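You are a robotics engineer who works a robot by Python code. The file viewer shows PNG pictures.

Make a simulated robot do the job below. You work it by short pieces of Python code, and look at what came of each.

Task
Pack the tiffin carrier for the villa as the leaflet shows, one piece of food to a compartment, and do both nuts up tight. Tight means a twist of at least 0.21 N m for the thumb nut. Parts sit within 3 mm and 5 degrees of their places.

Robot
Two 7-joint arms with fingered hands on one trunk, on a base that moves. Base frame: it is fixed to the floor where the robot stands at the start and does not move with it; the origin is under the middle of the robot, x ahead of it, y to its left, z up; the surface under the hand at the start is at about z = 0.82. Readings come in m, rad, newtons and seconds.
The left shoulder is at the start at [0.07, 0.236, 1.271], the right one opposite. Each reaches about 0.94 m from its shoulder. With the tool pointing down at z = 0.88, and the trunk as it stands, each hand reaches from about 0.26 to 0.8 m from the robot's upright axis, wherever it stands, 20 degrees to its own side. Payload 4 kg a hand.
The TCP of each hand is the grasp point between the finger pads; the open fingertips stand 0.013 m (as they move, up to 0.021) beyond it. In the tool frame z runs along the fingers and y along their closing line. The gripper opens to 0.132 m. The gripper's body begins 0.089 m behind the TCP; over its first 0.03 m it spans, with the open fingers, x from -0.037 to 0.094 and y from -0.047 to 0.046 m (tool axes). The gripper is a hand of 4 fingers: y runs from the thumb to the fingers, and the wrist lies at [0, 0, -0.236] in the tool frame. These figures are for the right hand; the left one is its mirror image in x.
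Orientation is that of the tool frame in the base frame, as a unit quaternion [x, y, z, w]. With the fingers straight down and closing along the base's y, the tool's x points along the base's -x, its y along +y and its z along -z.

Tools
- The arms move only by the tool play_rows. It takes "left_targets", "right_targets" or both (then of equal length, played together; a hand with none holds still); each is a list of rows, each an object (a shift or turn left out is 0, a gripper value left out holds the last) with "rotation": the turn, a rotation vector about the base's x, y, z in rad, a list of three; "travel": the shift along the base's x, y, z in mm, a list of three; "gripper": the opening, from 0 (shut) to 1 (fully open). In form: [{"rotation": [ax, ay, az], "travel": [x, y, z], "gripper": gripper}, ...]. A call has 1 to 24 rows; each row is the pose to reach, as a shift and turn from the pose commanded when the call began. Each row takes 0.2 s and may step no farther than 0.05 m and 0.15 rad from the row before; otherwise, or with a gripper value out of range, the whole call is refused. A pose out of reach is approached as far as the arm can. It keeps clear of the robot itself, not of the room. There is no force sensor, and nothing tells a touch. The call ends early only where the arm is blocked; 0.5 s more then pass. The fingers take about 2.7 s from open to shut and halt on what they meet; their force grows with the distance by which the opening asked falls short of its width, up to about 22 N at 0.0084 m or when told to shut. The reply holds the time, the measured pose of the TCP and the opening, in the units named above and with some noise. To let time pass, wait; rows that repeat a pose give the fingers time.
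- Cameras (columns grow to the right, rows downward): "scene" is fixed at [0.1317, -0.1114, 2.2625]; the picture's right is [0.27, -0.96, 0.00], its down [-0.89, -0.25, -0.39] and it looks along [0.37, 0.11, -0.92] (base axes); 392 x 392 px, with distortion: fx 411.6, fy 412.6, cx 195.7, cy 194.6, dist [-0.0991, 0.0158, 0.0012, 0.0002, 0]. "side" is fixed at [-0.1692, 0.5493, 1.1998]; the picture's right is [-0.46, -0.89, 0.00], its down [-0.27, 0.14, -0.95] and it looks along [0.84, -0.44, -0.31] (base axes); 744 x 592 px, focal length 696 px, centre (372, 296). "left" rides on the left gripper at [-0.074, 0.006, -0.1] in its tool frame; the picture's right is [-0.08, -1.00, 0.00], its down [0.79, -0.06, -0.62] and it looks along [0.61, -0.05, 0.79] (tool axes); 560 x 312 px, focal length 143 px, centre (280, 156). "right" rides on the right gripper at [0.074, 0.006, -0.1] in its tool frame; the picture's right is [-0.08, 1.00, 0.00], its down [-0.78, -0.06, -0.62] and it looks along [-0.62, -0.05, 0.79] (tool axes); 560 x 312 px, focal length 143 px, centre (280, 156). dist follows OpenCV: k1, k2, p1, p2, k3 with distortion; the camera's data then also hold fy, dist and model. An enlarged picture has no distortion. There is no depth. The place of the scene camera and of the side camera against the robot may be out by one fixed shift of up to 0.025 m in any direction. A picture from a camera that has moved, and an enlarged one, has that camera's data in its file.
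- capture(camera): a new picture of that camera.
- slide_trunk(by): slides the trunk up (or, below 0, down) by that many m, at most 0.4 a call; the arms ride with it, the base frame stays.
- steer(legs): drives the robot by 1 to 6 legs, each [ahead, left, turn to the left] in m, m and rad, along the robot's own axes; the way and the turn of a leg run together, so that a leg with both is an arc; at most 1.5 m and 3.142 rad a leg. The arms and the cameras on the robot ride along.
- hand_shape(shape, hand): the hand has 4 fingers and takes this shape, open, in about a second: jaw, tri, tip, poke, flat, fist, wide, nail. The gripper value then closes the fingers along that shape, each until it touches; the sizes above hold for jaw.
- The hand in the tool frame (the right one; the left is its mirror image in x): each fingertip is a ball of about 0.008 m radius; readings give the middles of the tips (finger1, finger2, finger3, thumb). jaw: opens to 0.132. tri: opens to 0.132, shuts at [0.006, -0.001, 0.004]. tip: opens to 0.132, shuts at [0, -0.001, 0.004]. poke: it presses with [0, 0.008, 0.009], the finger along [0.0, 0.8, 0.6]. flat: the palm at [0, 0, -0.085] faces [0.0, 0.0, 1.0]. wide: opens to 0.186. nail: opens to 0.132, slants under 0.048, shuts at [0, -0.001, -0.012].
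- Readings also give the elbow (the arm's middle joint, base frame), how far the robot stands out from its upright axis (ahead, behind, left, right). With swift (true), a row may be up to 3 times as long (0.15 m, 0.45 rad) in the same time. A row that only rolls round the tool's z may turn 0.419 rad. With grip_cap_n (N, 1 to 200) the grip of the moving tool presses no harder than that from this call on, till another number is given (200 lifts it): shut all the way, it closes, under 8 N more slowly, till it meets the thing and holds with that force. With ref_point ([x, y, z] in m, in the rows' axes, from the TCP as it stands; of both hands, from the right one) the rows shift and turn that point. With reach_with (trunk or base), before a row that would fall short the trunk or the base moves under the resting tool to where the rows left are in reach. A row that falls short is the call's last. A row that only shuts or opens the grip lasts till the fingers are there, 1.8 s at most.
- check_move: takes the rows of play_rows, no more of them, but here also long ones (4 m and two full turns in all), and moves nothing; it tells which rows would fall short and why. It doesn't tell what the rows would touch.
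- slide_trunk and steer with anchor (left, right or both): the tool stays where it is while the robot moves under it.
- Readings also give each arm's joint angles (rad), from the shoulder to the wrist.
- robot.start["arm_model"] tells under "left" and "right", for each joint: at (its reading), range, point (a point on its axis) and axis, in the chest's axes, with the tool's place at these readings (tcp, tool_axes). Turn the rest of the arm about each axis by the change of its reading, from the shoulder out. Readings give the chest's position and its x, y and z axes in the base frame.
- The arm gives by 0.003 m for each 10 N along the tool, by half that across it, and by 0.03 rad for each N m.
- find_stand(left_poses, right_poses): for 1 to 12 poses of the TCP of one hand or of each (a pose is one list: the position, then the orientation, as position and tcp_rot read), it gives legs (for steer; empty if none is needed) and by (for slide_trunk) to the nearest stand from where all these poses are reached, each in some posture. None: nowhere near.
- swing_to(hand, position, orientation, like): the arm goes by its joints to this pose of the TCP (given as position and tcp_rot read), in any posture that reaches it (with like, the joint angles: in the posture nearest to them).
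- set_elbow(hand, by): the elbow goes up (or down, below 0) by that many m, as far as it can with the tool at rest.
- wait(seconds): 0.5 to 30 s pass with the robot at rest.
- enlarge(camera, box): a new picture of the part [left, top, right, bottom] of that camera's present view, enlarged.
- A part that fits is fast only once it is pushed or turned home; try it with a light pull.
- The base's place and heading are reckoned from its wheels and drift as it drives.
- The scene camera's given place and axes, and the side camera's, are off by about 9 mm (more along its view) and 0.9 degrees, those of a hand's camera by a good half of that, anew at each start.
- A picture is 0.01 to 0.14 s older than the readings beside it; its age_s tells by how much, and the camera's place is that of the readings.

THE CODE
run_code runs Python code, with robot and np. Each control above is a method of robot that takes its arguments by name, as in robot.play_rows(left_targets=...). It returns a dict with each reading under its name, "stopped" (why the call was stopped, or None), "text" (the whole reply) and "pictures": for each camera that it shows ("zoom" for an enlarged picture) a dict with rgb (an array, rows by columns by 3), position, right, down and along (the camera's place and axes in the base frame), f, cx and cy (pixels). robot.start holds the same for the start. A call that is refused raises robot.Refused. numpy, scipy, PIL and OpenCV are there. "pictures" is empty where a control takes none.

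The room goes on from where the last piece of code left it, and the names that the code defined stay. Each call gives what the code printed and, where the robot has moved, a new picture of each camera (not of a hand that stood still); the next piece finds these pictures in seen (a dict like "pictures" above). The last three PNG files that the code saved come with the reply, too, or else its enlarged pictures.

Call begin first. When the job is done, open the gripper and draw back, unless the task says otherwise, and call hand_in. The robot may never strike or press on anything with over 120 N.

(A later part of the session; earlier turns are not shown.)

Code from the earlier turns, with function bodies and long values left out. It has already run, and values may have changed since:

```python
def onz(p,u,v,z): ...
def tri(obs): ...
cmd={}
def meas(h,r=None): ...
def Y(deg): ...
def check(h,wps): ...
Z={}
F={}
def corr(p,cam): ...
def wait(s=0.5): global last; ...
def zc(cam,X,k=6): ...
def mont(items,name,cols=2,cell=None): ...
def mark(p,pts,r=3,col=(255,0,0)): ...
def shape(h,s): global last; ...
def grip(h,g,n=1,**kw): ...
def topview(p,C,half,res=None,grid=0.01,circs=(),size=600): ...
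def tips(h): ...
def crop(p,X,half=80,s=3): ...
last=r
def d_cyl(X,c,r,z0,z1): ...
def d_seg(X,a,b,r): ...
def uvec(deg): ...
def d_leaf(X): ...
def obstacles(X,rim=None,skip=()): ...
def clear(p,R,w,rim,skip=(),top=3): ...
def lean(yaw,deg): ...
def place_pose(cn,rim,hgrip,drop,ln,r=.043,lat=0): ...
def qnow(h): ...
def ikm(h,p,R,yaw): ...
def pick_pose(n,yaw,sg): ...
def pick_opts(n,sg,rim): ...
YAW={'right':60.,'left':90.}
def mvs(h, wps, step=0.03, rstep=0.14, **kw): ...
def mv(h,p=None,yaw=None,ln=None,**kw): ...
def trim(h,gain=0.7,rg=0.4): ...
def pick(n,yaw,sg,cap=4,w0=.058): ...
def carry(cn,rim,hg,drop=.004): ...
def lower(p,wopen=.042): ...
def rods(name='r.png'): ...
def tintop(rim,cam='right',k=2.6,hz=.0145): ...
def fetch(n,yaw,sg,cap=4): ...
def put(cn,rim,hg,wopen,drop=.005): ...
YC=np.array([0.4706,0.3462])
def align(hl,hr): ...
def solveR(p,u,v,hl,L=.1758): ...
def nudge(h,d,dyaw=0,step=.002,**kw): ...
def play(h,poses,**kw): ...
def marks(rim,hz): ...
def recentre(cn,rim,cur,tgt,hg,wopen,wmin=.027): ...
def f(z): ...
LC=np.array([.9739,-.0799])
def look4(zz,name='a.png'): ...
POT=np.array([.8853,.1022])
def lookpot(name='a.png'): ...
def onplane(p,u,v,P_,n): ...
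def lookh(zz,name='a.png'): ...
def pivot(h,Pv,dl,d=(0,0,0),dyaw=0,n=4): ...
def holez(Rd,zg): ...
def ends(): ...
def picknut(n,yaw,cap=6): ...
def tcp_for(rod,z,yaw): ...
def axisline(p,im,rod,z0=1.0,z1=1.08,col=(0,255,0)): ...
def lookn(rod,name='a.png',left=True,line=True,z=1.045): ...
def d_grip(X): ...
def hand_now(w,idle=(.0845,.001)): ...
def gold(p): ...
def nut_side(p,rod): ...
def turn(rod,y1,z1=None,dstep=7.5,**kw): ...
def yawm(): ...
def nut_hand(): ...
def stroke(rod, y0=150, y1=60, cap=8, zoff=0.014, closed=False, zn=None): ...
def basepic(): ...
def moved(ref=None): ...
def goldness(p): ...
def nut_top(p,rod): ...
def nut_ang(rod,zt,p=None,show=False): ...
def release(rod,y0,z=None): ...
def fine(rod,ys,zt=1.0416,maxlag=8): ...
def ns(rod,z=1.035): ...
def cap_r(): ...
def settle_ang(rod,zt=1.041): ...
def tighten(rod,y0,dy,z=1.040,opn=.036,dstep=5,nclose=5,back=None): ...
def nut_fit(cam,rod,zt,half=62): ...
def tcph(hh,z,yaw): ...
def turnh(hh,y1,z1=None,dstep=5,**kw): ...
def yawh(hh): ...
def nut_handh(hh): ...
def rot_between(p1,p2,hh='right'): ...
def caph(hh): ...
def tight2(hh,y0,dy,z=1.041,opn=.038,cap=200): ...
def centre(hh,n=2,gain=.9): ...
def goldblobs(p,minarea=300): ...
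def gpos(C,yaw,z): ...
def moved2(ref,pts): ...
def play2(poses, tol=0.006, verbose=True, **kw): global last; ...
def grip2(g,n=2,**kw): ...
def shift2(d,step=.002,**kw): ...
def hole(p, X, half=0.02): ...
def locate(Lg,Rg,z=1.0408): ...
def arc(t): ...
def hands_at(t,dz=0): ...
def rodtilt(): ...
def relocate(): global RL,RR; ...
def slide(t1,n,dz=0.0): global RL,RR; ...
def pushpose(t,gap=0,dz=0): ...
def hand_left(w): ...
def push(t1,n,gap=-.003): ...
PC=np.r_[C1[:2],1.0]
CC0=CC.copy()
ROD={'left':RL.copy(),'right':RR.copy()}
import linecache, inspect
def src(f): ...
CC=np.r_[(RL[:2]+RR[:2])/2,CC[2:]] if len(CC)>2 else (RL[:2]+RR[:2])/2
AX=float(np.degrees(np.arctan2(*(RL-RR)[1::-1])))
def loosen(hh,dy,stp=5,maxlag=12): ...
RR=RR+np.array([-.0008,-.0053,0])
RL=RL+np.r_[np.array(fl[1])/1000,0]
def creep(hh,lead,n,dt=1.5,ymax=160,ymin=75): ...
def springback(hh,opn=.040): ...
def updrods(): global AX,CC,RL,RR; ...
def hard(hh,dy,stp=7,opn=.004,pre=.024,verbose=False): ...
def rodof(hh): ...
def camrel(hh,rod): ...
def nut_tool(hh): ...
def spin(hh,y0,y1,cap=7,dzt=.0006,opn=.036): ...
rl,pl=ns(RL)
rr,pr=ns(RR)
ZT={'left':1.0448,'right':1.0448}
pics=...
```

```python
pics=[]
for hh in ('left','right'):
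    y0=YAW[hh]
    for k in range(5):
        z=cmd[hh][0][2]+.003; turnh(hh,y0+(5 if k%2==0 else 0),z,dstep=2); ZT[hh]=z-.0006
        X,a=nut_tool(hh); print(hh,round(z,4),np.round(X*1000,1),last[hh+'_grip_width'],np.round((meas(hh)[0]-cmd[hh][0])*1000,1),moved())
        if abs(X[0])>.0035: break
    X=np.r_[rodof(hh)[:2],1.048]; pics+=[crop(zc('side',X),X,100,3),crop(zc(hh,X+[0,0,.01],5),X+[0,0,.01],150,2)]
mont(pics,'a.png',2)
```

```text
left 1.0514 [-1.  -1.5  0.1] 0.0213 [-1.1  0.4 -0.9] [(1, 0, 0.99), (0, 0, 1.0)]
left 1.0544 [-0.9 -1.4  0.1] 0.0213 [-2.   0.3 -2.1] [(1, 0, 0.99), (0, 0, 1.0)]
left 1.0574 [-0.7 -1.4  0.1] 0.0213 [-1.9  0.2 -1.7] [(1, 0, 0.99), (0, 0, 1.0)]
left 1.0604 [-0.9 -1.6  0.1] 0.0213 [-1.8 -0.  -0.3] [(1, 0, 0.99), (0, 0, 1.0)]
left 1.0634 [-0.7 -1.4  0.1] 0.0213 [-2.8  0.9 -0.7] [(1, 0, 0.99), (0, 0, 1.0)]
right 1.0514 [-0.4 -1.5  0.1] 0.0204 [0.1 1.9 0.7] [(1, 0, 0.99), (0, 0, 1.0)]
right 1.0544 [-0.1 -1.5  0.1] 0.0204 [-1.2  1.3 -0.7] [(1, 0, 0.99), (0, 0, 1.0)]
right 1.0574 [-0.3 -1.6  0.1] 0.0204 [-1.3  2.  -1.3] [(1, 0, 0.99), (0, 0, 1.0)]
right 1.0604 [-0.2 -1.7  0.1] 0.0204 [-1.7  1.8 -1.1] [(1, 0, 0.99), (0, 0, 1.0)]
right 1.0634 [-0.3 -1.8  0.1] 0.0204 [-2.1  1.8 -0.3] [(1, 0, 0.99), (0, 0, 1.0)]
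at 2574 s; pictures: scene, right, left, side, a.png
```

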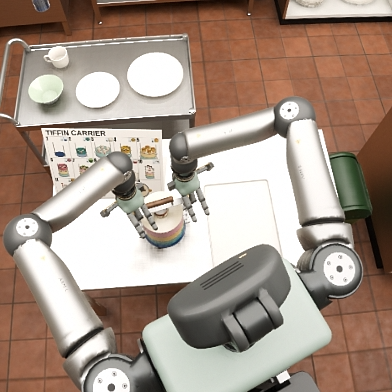

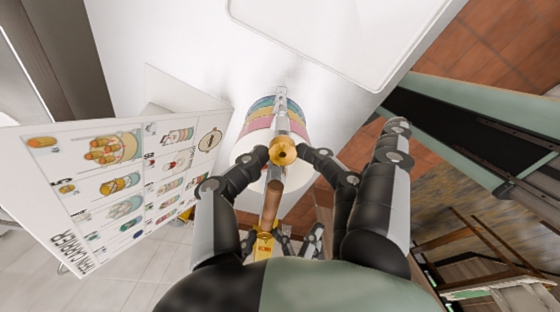

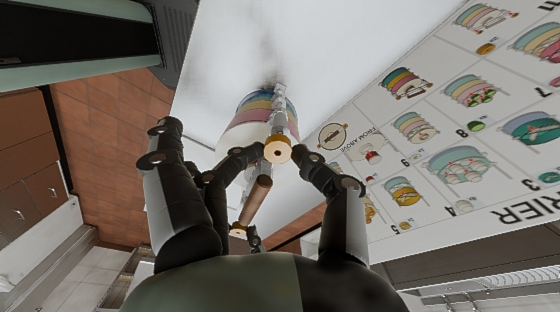

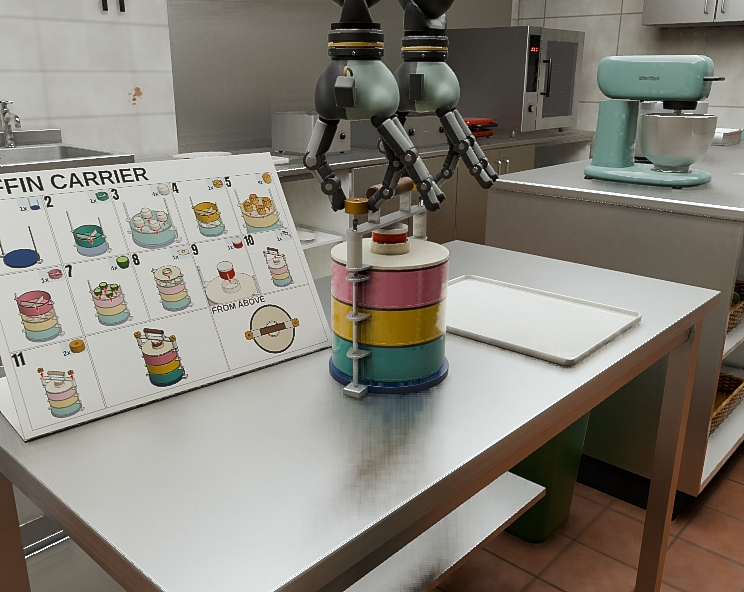

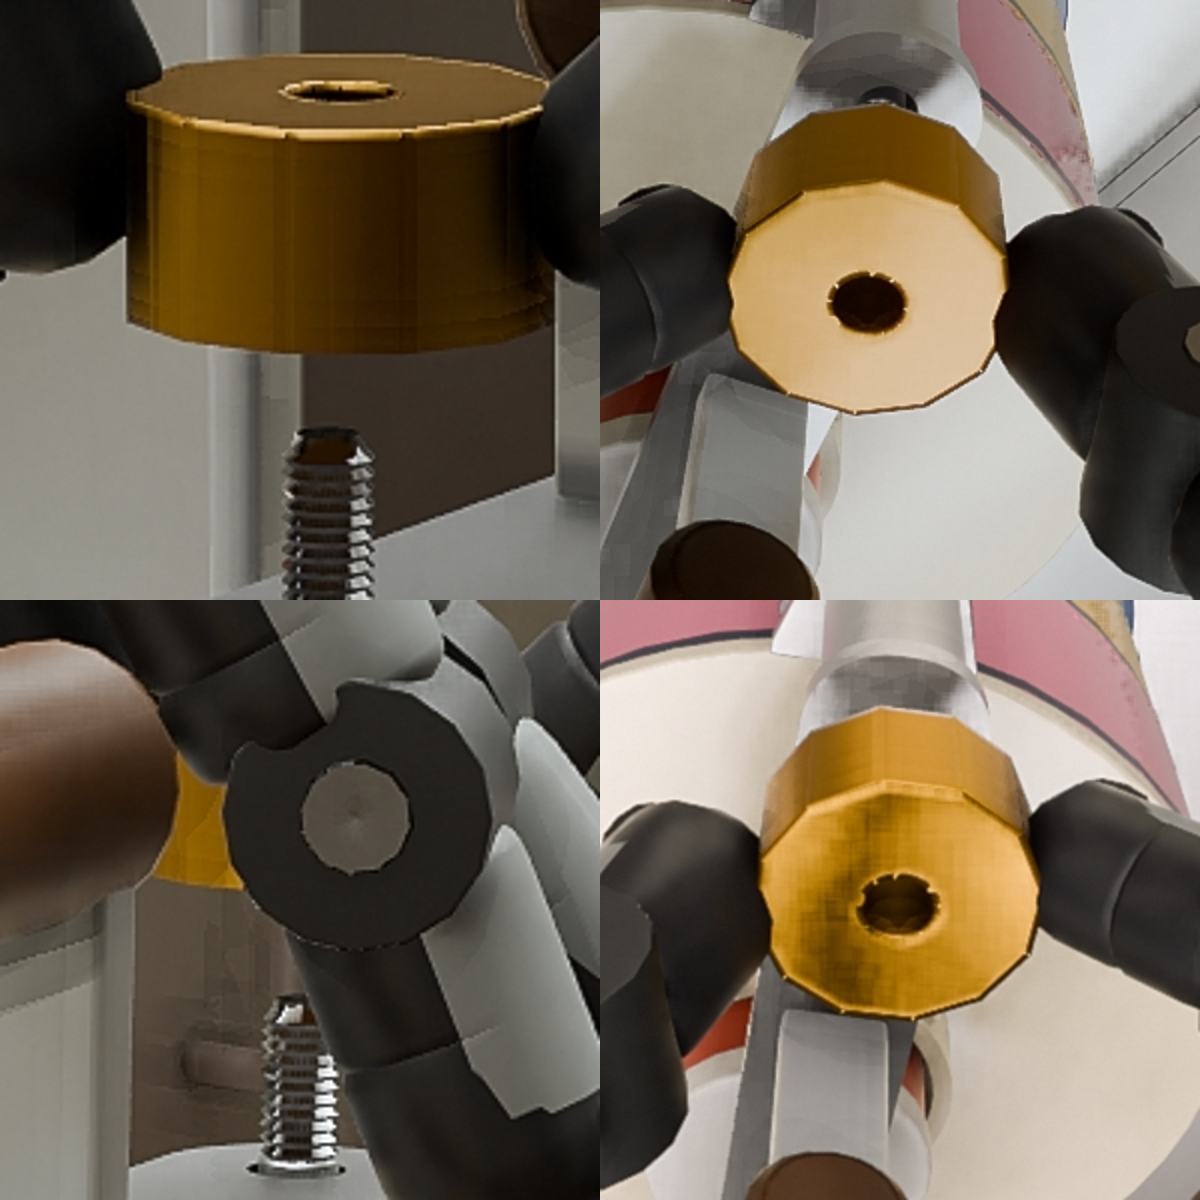

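```python
for hh in ('left','right'): turnh(hh,YAW[hh],1.10); 
ROD0={k:v.copy() for k,v in ROD.items()}; print(ROD0)
sc=corr(robot.capture(camera='scene')['pictures']['scene'],'scene')
s3=corr(Z['s3'],'scene'); a=onz(s3,487/2,449/2,.8638); b=onz(s3,401/2,30/2,.8638); PINK0=((a+b)/2)[:2]; print('pink0',PINK0,np.degrees(np.arctan2(*(b-a)[1::-1])))
s0=corr(robot.start['pictures']['scene'],'scene')
Cm=np.array([.68,0,.8205])
A=topview(s0,Cm,.6,size=800,grid=.1); B=topview(sc,Cm,.6,size=800,grid=.1)
mont([A,B],'a.png')
```

```text
{'left': array([0.5544, 0.2   , 1.04  ]), 'right': array([0.6514, 0.0531, 1.04  ])}
pink0 [ 0.8029 -0.4065] 19.082823298592274
at 2578 s; pictures: scene, right, left, side, a.png
```

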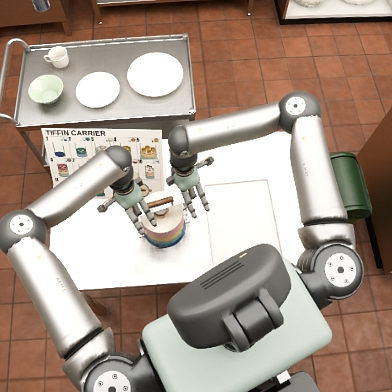

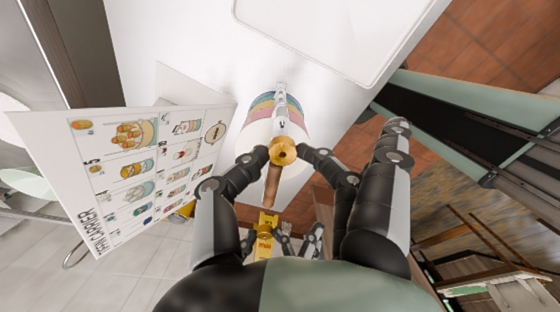

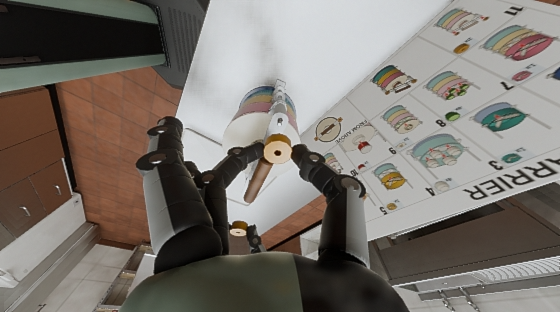

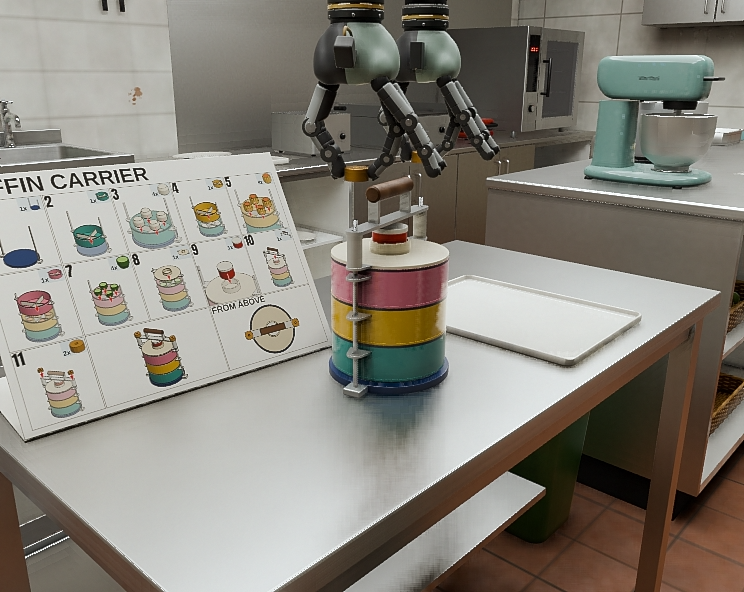

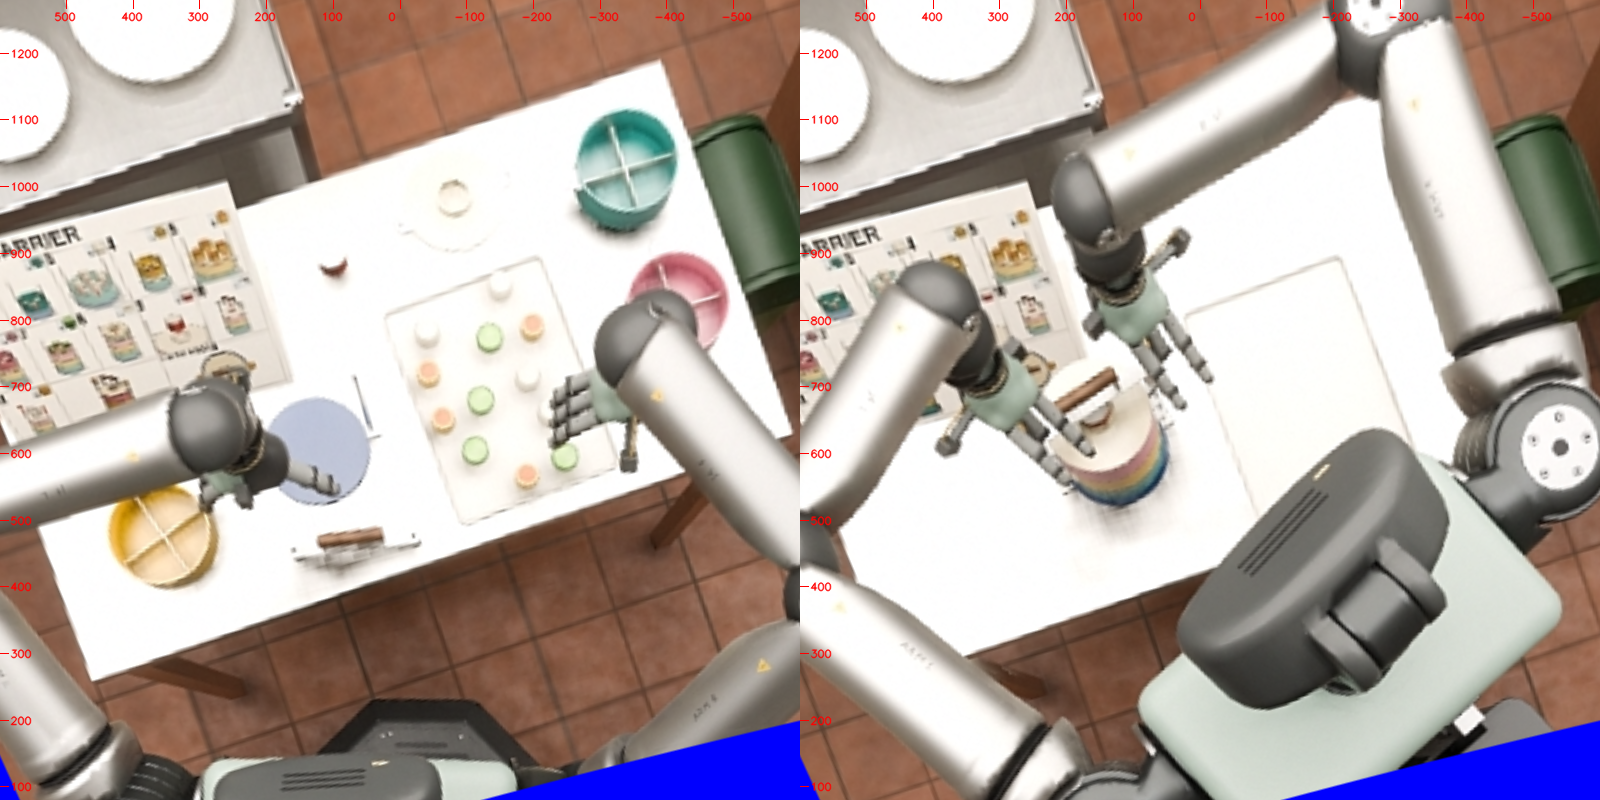

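```python
NL=np.array([.45,.31]); NR=F['N1'][:2].copy()
print(check('left',[([.50,.27,1.10],Y(120)),([*NL,1.0],Y(120)),([*NL,.836],Y(120))]))
print(check('right',[([.72,-.06,1.10],Y(110)),([.75,-.14,1.0],Y(90)),([.72,-.30,.93],Y(70)),([*NR,.92],Y(59)),([*NR,.836],Y(59))]))
```

```text
every row is in reach
left fingertips at the last pose, as now bent (base frame): [[0.362, 0.287, 0.836], [0.432, 0.301, 0.83], [0.383, 0.246, 0.836], [0.467, 0.321, 0.831]]
every row is in reach
right fingertips at the last pose, as now bent (base frame): [[0.536, -0.379, 0.839], [0.61, -0.396, 0.83], [0.563, -0.341, 0.837], [0.644, -0.417, 0.832]]
at 2578 s; pictures: scene, side
```

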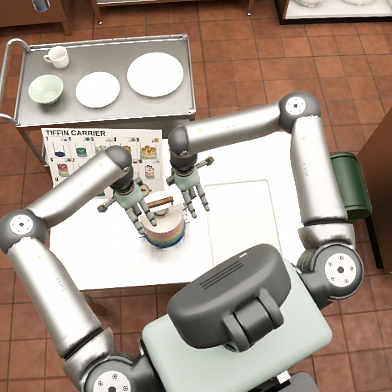

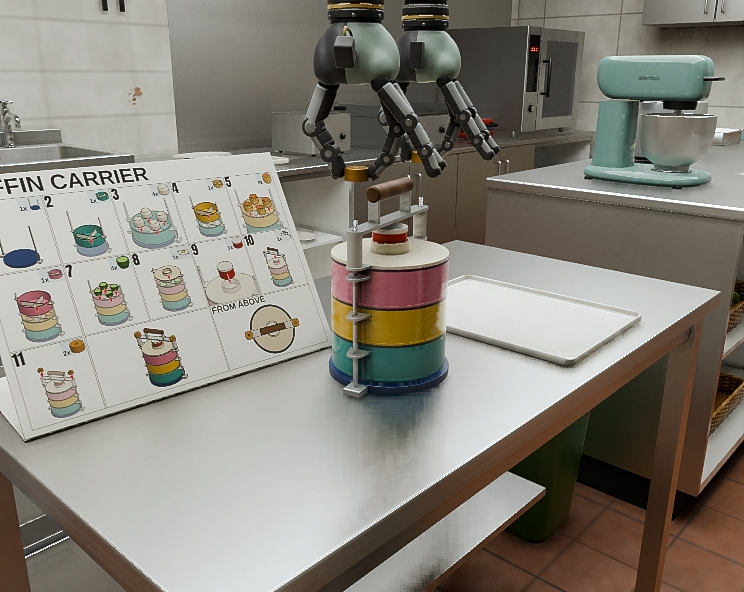

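```python
def setnut(hh,xy):
    trim(hh); mv(hh,[*xy,.86],step=.012,verbose=False)
    trim(hh,.6); mv(hh,[*xy,.843],step=.006,verbose=False); wait(.5)
    trim(hh,.5); mv(hh,[*xy,.8365],step=.002); wait(.5)
    X=np.r_[xy,.828]; a=crop(zc('side',X),X,120,2)
    grip(hh,.042/.132,1); wait(.5); P=cmd[hh][0].copy()
    mv(hh,[*xy,.90],step=.01,verbose=False)
    return a,zc(hh,np.r_[xy,.8345],4),P
mvs('left',[([.50,.27,1.10],120,0),([*NL,1.0],None,None),([*NL,.90],None,None)],step=.025)
a,b,PNL=setnut('left',NL)
mvs('left',[([*NL,1.05],None,None),([.42,.42,1.15],90,None)])
mvs('right',[([.72,-.06,1.10],110,0),([.75,-.14,1.0],90,None),([.72,-.30,.93],70,None),([*NR,.90],59,None)],step=.025)
c,d,PNR=setnut('right',NR)
mont([a,b,c,d],'a.png',2)
```

```text
t=2581.6 left p=[0.4479 0.3106 0.8986] rpy=[ -0.16   0.04 120.  ] w=0.0213 q=[ 1.438  0.433 -2.225  1.365 -0.846  0.01  -0.801] stop=None err mm [-2.1  0.6 -1.4]
t=2585.8 left p=[0.4499 0.3085 0.8363] rpy=[  0.   0. 120.] w=0.0213 q=[ 1.283  0.354 -2.211  1.148 -0.785  0.023 -0.885] stop=None err mm [-0.1 -1.5 -0.2]
t=2593.7 left p=[0.419  0.4184 1.1491] rpy=[-0.08  0.24 90.  ] w=0.0408 q=[ 1.953  0.67  -2.196  1.506 -1.206  0.319 -1.506] stop=None err mm [-1.  -1.6 -0.9]
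t=2600.6 right p=[ 0.6263 -0.406   0.8999] rpy=[ 0.11  0.2  59.08] w=0.02 q=[ 1.243  1.63  -2.288  2.103 -0.59  -0.436 -0.066] stop=None err mm [-1.1  0.5 -0.1]
t=2604.6 right p=[ 0.6264 -0.4064  0.8368] rpy=[-0.1   0.06 58.92] w=0.02 q=[ 0.948  1.435 -2.182  1.929 -0.372 -0.417 -0.058] stop=None err mm [-1.   0.1  0.3]
at 2609 s; pictures: scene, right, left, side, a.png
```

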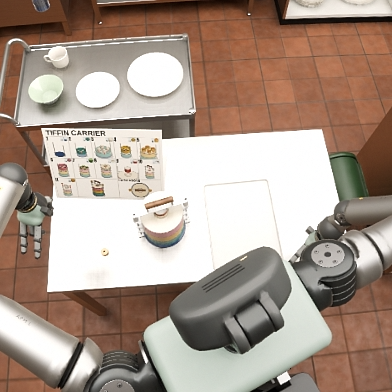

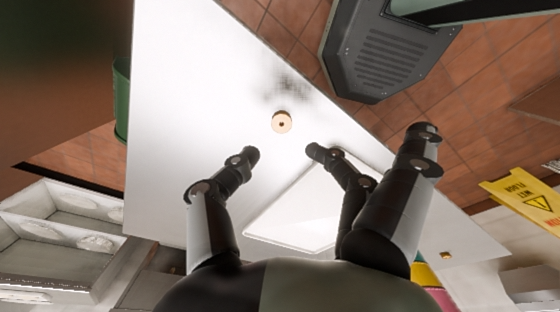

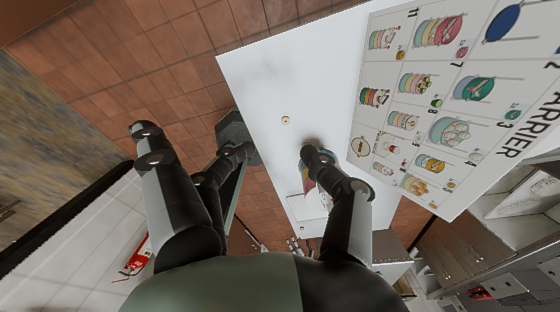

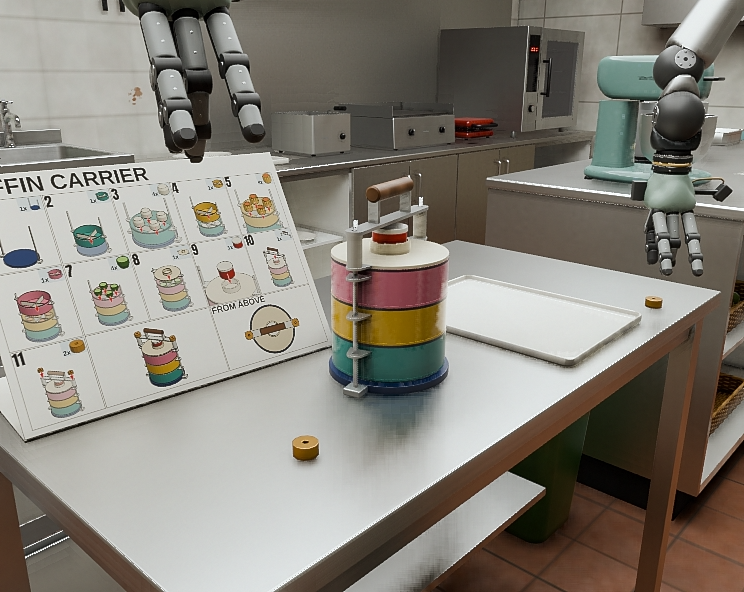

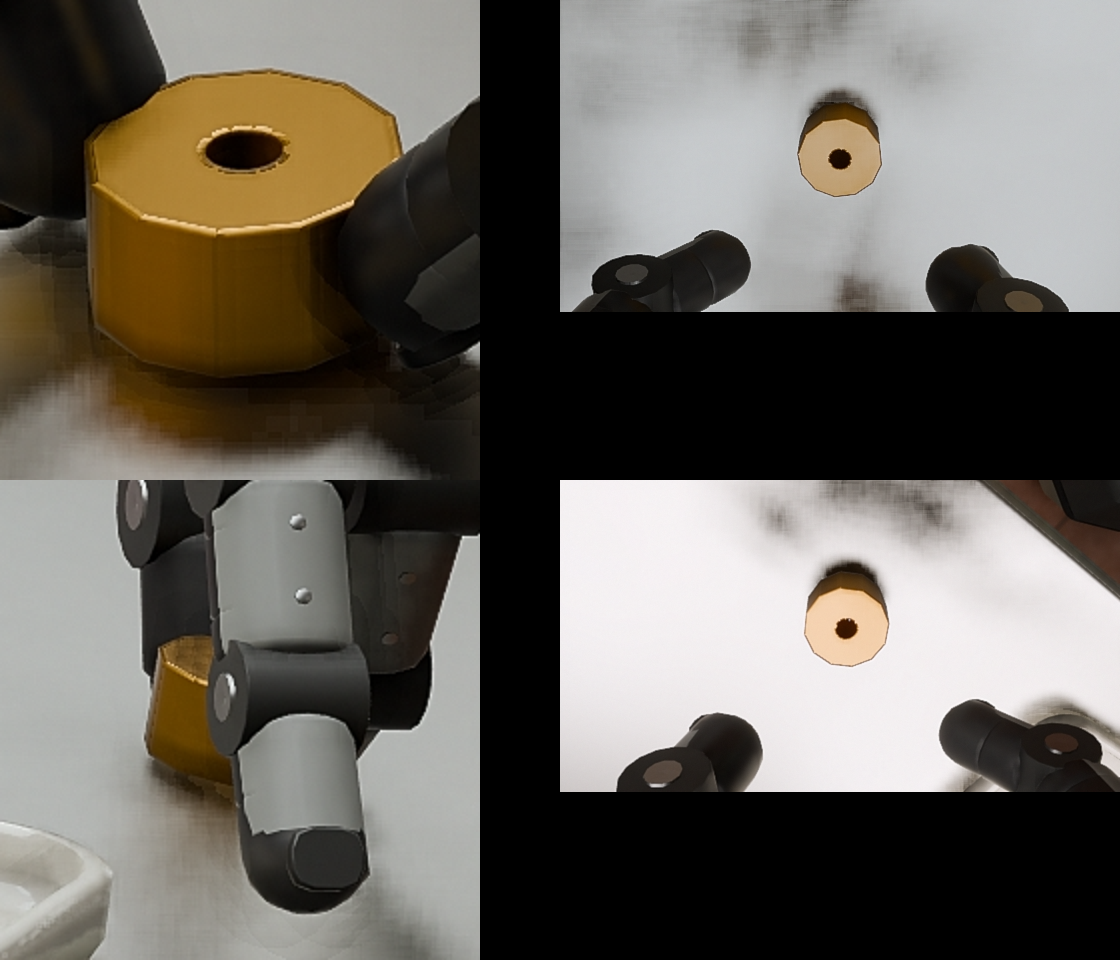

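```python
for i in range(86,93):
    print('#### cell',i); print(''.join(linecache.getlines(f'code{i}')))
mvs('right',[([*NR,.93],None,None),([.72,-.30,.95],70,None),([.75,-.14,1.03],90,None),([.70,-.03,1.13],AX,None)],step=.03)
shape('right','jaw'); grip('right',.04/.132,2,grip_cap_n=12)
mv('right',[*CC[:2],1.13],AX,0)
mv('left',[*(RL[:2]+.10*uvec(AX-10)[:2]),1.11],AX-20); wait(.5)
D={'sL':crop(zc('side',RL),RL,50,5),'sR':crop(zc('side',RR),RR,50,5),'l':crop(zc('left',RL),RL,50,5),'r':crop(zc('right',RR),RR,50,5),'cL':crop(zc('scene',RL),RL,25,10),'cR':crop(zc('scene',RR),RR,25,10)}
mont([mark(D['sL'],[RL]),mark(D['l'],[RL]),mark(D['cL'],[RL]),mark(D['sR'],[RR]),mark(D['r'],[RR]),mark(D['cR'],[RR])],'a.png',3)
```

```text
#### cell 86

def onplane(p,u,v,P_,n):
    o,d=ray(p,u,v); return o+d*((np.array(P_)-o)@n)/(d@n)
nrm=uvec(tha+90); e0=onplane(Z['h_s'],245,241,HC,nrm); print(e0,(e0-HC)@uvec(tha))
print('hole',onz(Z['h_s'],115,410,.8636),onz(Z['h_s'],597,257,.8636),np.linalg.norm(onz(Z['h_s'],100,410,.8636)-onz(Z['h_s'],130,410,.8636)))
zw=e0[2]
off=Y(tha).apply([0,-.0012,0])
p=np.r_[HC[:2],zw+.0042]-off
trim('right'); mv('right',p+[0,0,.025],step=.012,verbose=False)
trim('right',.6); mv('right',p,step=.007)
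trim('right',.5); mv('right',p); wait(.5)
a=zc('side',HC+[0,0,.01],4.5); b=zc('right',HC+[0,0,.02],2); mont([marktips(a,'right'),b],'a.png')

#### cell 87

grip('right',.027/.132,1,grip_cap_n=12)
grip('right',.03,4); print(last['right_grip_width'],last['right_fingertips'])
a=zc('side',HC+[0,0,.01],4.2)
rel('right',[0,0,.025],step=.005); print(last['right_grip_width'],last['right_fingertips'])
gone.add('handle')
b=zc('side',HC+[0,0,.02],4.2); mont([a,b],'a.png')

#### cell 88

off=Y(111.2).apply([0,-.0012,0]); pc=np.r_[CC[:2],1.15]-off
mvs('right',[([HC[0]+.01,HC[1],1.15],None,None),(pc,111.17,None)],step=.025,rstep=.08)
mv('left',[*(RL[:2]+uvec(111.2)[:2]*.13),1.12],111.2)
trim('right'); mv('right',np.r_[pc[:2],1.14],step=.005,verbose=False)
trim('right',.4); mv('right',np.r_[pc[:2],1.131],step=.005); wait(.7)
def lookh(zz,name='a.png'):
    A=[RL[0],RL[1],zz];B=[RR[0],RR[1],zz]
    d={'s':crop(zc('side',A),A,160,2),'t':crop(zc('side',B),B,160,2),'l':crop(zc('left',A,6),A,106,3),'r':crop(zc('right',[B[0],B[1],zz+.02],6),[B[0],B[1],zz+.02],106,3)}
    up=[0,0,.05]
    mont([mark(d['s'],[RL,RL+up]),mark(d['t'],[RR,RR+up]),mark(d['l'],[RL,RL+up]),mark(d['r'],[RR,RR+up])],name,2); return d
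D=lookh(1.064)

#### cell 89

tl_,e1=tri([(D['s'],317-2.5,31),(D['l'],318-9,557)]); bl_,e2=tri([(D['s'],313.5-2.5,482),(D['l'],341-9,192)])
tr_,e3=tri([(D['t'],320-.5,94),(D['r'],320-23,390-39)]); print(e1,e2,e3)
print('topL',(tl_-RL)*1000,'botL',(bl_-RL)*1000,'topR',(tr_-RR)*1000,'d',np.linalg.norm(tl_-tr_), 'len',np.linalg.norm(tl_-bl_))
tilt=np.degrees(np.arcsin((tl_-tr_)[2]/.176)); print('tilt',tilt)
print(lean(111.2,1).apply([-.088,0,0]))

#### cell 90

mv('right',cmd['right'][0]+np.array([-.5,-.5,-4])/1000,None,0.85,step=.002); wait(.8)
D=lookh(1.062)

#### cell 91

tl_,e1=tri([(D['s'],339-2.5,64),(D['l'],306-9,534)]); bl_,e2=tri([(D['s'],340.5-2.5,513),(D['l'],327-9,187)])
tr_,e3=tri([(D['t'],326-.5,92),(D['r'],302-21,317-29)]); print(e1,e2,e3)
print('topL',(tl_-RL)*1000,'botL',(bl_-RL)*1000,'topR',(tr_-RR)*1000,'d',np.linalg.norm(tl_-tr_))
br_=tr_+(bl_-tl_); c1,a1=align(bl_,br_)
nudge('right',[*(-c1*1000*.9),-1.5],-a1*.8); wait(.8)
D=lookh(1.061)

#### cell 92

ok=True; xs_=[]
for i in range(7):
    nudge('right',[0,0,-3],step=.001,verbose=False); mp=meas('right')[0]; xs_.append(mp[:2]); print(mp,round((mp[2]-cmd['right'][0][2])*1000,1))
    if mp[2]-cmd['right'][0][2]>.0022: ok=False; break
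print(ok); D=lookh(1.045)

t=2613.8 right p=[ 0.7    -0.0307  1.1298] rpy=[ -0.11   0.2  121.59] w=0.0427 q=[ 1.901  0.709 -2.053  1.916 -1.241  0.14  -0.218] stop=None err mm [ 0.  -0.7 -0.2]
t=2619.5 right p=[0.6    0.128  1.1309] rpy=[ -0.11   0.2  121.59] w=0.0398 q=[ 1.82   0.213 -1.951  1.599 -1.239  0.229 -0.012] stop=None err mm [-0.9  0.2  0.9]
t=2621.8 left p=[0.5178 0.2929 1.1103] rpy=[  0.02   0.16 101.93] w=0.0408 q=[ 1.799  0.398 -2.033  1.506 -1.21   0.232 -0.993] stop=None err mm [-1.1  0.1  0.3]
at 2622 s; pictures: scene, right, left, side, a.png
```

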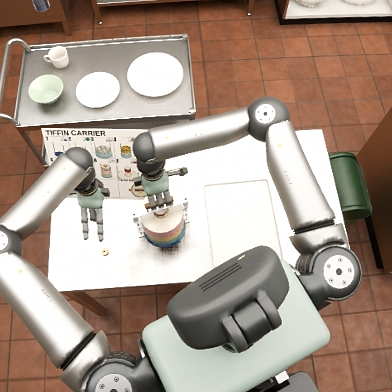

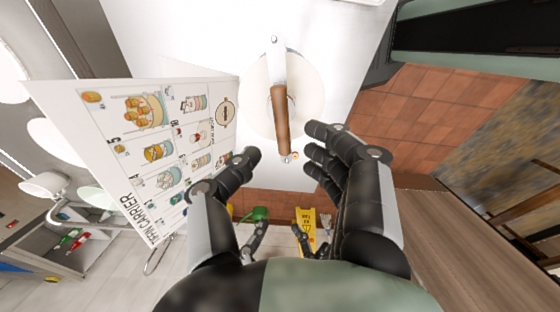

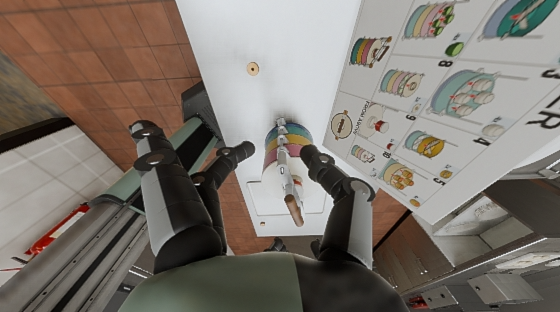

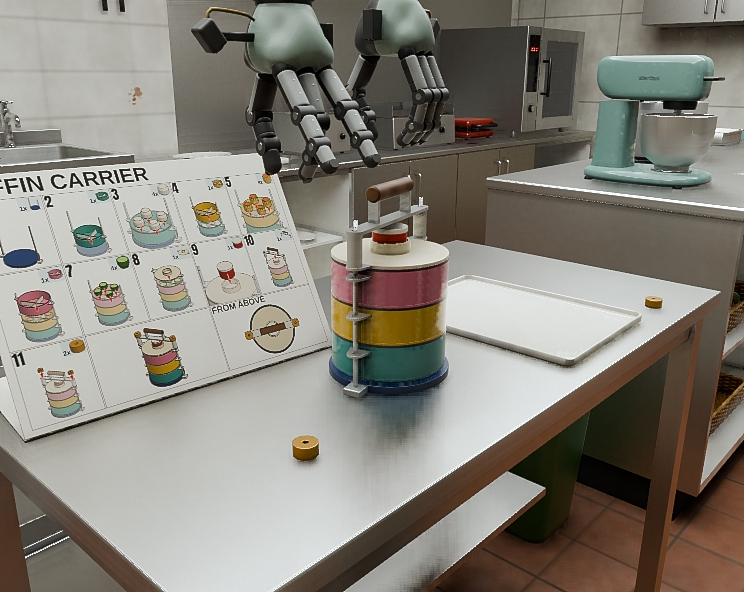

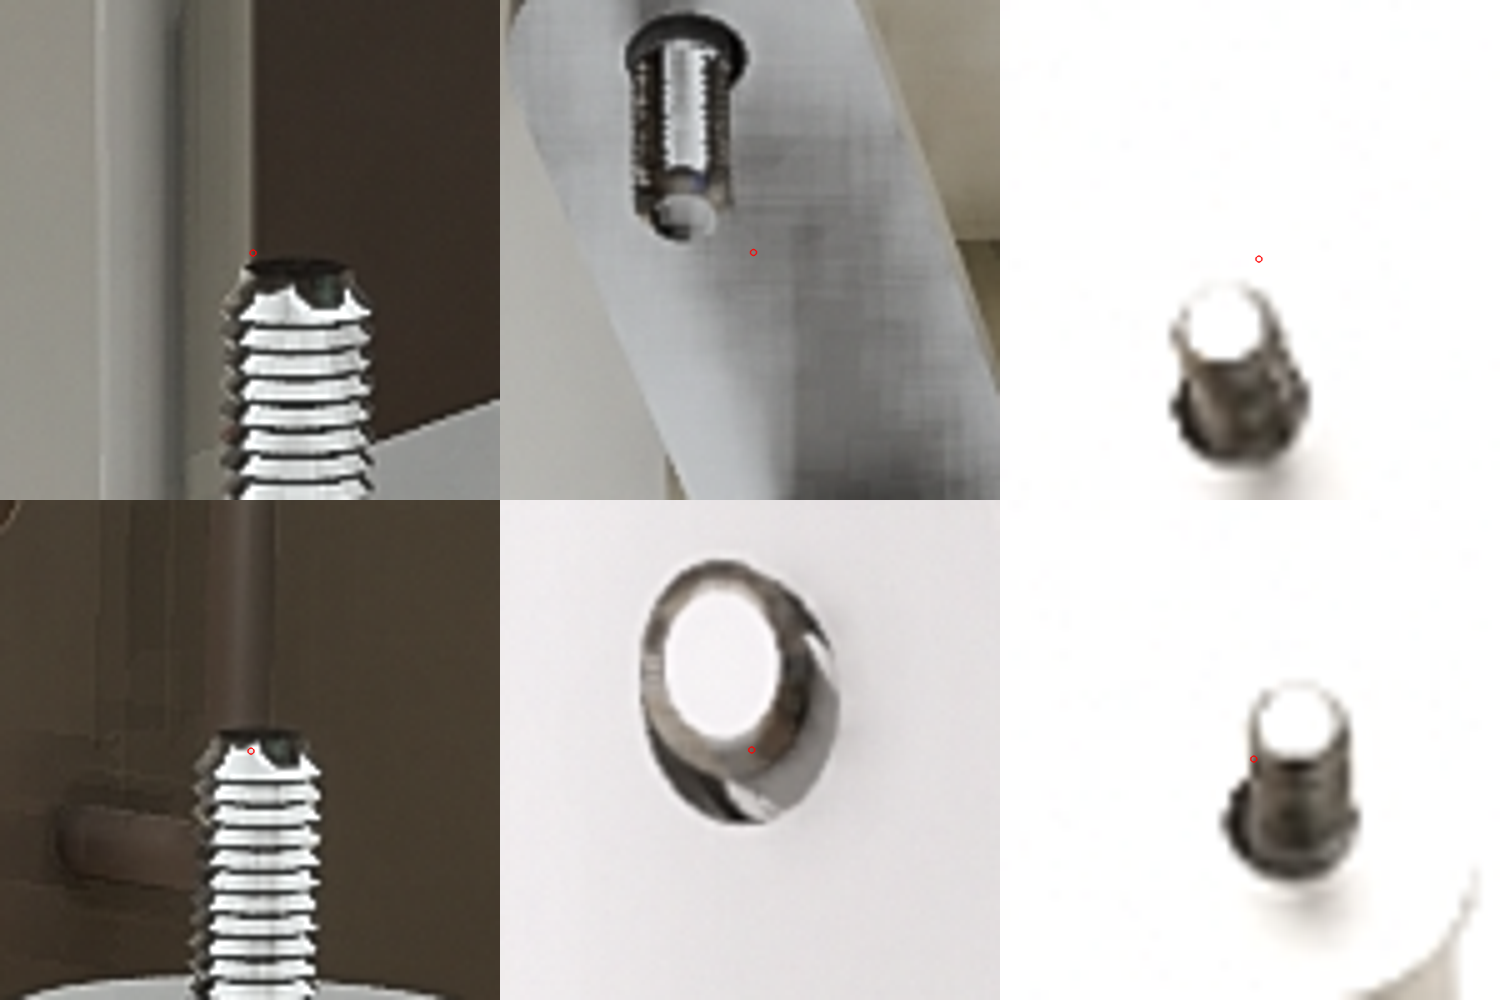

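```python
XL,eL=tri([(D['sL'],298,266),(D['l'],184,217),(D['cL'],225,322)]); XR,eR=tri([(D['sR'],258,237),(D['r'],222,162),(D['cR'],298,218)])
print(XL,np.round(np.array(eL)*1000,2),XR,np.round(np.array(eR)*1000,2),np.linalg.norm(XL-XR))
XL2,_=tri([(D['sL'],298,266),(D['l'],184,217)]); XR2,_=tri([(D['sR'],258,237),(D['r'],222,162)]); print(XL2,XR2,np.linalg.norm(XL2-XR2))
RL=XL.copy(); RR=XR.copy(); CC=(RL+RR)/2; AX=float(np.degrees(np.arctan2(*(RL-RR)[1::-1]))); print(CC,AX,(CC-CC0)*1000)
COMP={'a':(AX+45,AX+45),'b':(AX-45,AX+135),'c':(AX+225,AX-135),'d':(AX+135,AX-45)}
REF=basepic()
off=Y(AX).apply([0,-.0012,0]); ph=np.r_[CC[:2],1.0668]-off
mv('right',ph+[0,0,.04],AX,0,step=.012,verbose=False)
trim('right',.6); mv('right',ph+[0,0,.015],step=.008,verbose=False)
trim('right',.5); mv('right',ph,step=.004); wait(.5)
Cw=np.r_[CC[:2],1.06]
mont([zc('side',Cw,5),zc('right',Cw,2.2),zc('left',Cw,4)],'a.png',2)
```

```text
[0.5517 0.2007 1.0399] [0.53 0.68 0.39] [0.6482 0.0538 1.0402] [0.18 0.38 0.48] 0.17575408535827225
[0.5513 0.201  1.04  ] [0.6478 0.0539 1.0401] 0.17595907266778216
[0.6    0.1273 1.0401] 123.27826143608912 [-1.2884  3.0562  0.1786]
t=2625.5 right p=[0.5986 0.1267 1.0648] rpy=[ -0.1   -0.05 123.28] w=0.0398 q=[ 1.709  0.194 -2.005  1.552 -1.162  0.138 -0.061] stop=None err mm [-0.4  0.1 -2. ]
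at 2626 s; pictures: scene, right, side, a.png
```

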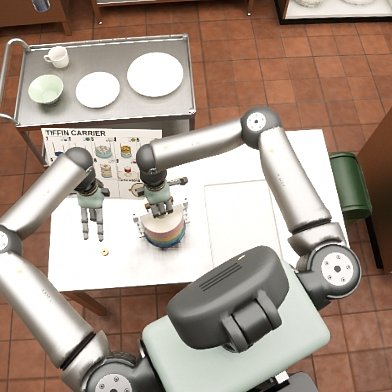

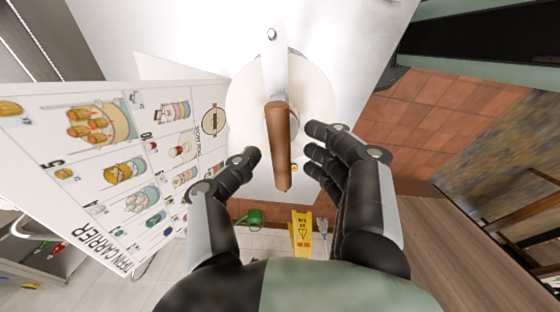

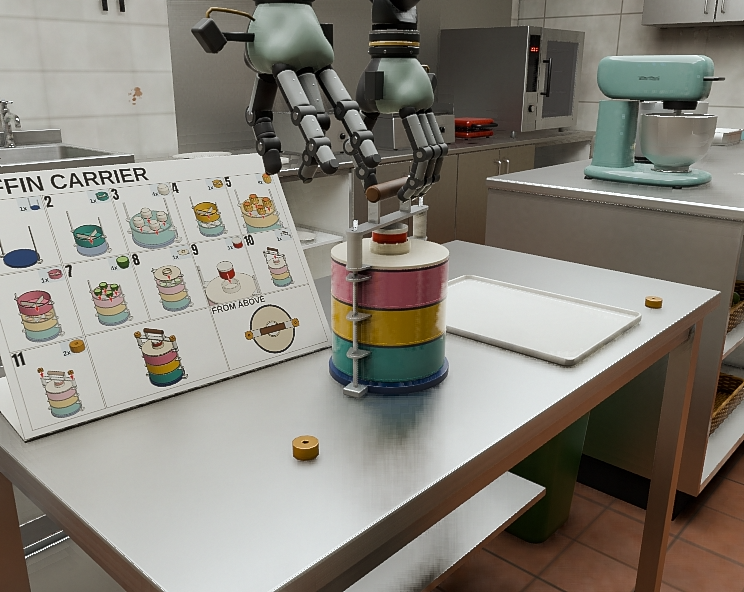

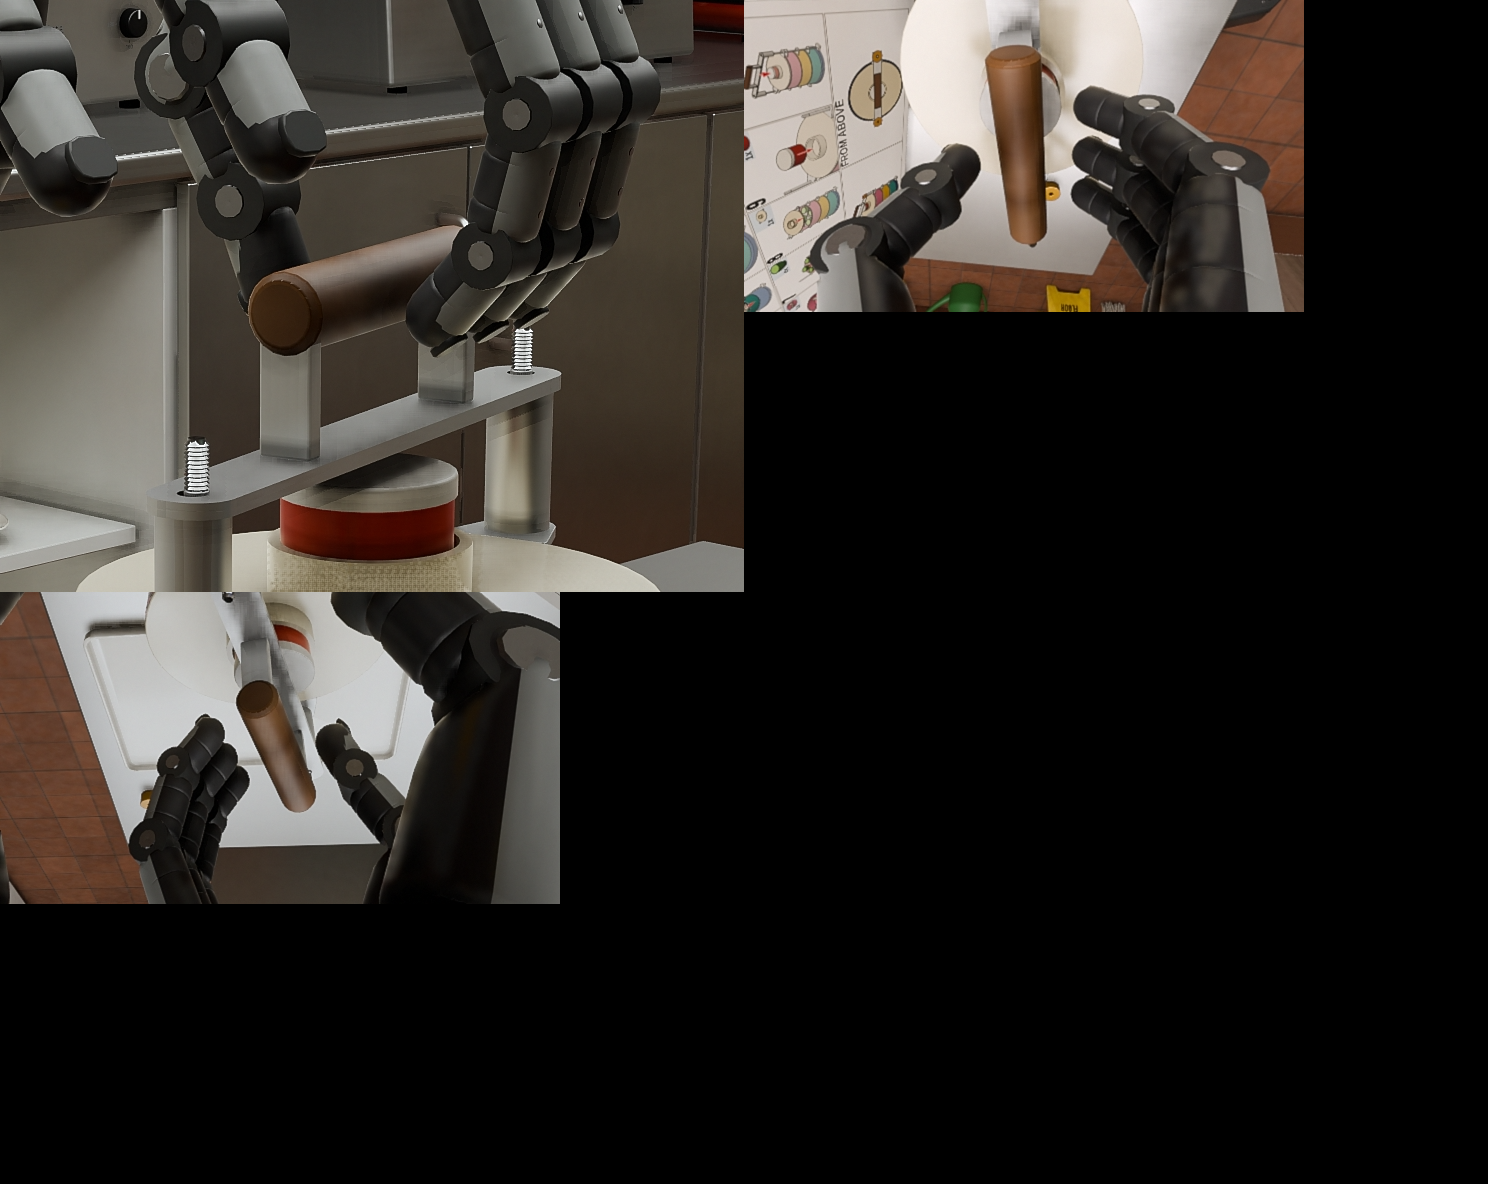

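```python
grip('right',.027/.132,1,grip_cap_n=12)
grip('right',.03,4); print(last['right_grip_width'],last['right_fingertips'],moved())
HG0=(cmd['right'][0].copy(),meas('right')); print(ends()); XYH=meas('right')[0][:2].copy(); TRH=[]
def lifth(n,dz=3):
    for i in range(n):
        e=XYH-meas('right')[0][:2]; d=np.clip(.3*e,-.0004,.0004)*1000
        nudge('right',[d[0],d[1],dz],step=.0012,verbose=False); mp=meas('right')[0]; a,b=ends(); m_=moved(); TRH.append((cmd['right'][0].copy(),mp))
        print(mp,round((mp[2]-cmd['right'][0][2])*1000,1),round(a,4),round(b,4),'rel',round((mp[2]-(a+b)/2)*1000,1),last['right_grip_width'],m_)
        if mp[2]-cmd['right'][0][2]<-.0035 or max(abs(m_[0][0]),abs(m_[0][1]))>1: return False
    return True
print(lifth(4))
D=lookh(1.03)
```

```text
0.0155 [[0.0227, 0.0144, 0.0048], [-0.0003, 0.0155, 0.0047], [-0.0236, 0.0153, 0.005], [0.0002, -0.0183, 0.0031]] [(0, 0, 1.0), (0, 0, 1.0)]
(np.float64(1.0268934626438957), np.float64(1.0271454918276435))
[0.5988 0.1269 1.0681] -1.7 1.0298 1.0299 rel 38.3 0.0155 [(0, 0, 1.0), (0, 0, 1.0)]
[0.599  0.1261 1.0733] 0.5 1.0341 1.0328 rel 39.9 0.0155 [(0, 0, 1.0), (0, 0, 1.0)]
[0.5989 0.1267 1.0753] -0.5 1.036 1.036 rel 39.3 0.0155 [(0, 0, 1.0), (0, 0, 1.0)]
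[0.5991 0.1256 1.0775] -1.3 1.0397 1.0396 rel 37.9 0.0155 [(0, 0, 1.0), (0, 0, 1.0)]
True
at 2632 s; pictures: scene, right, side, a.png
```

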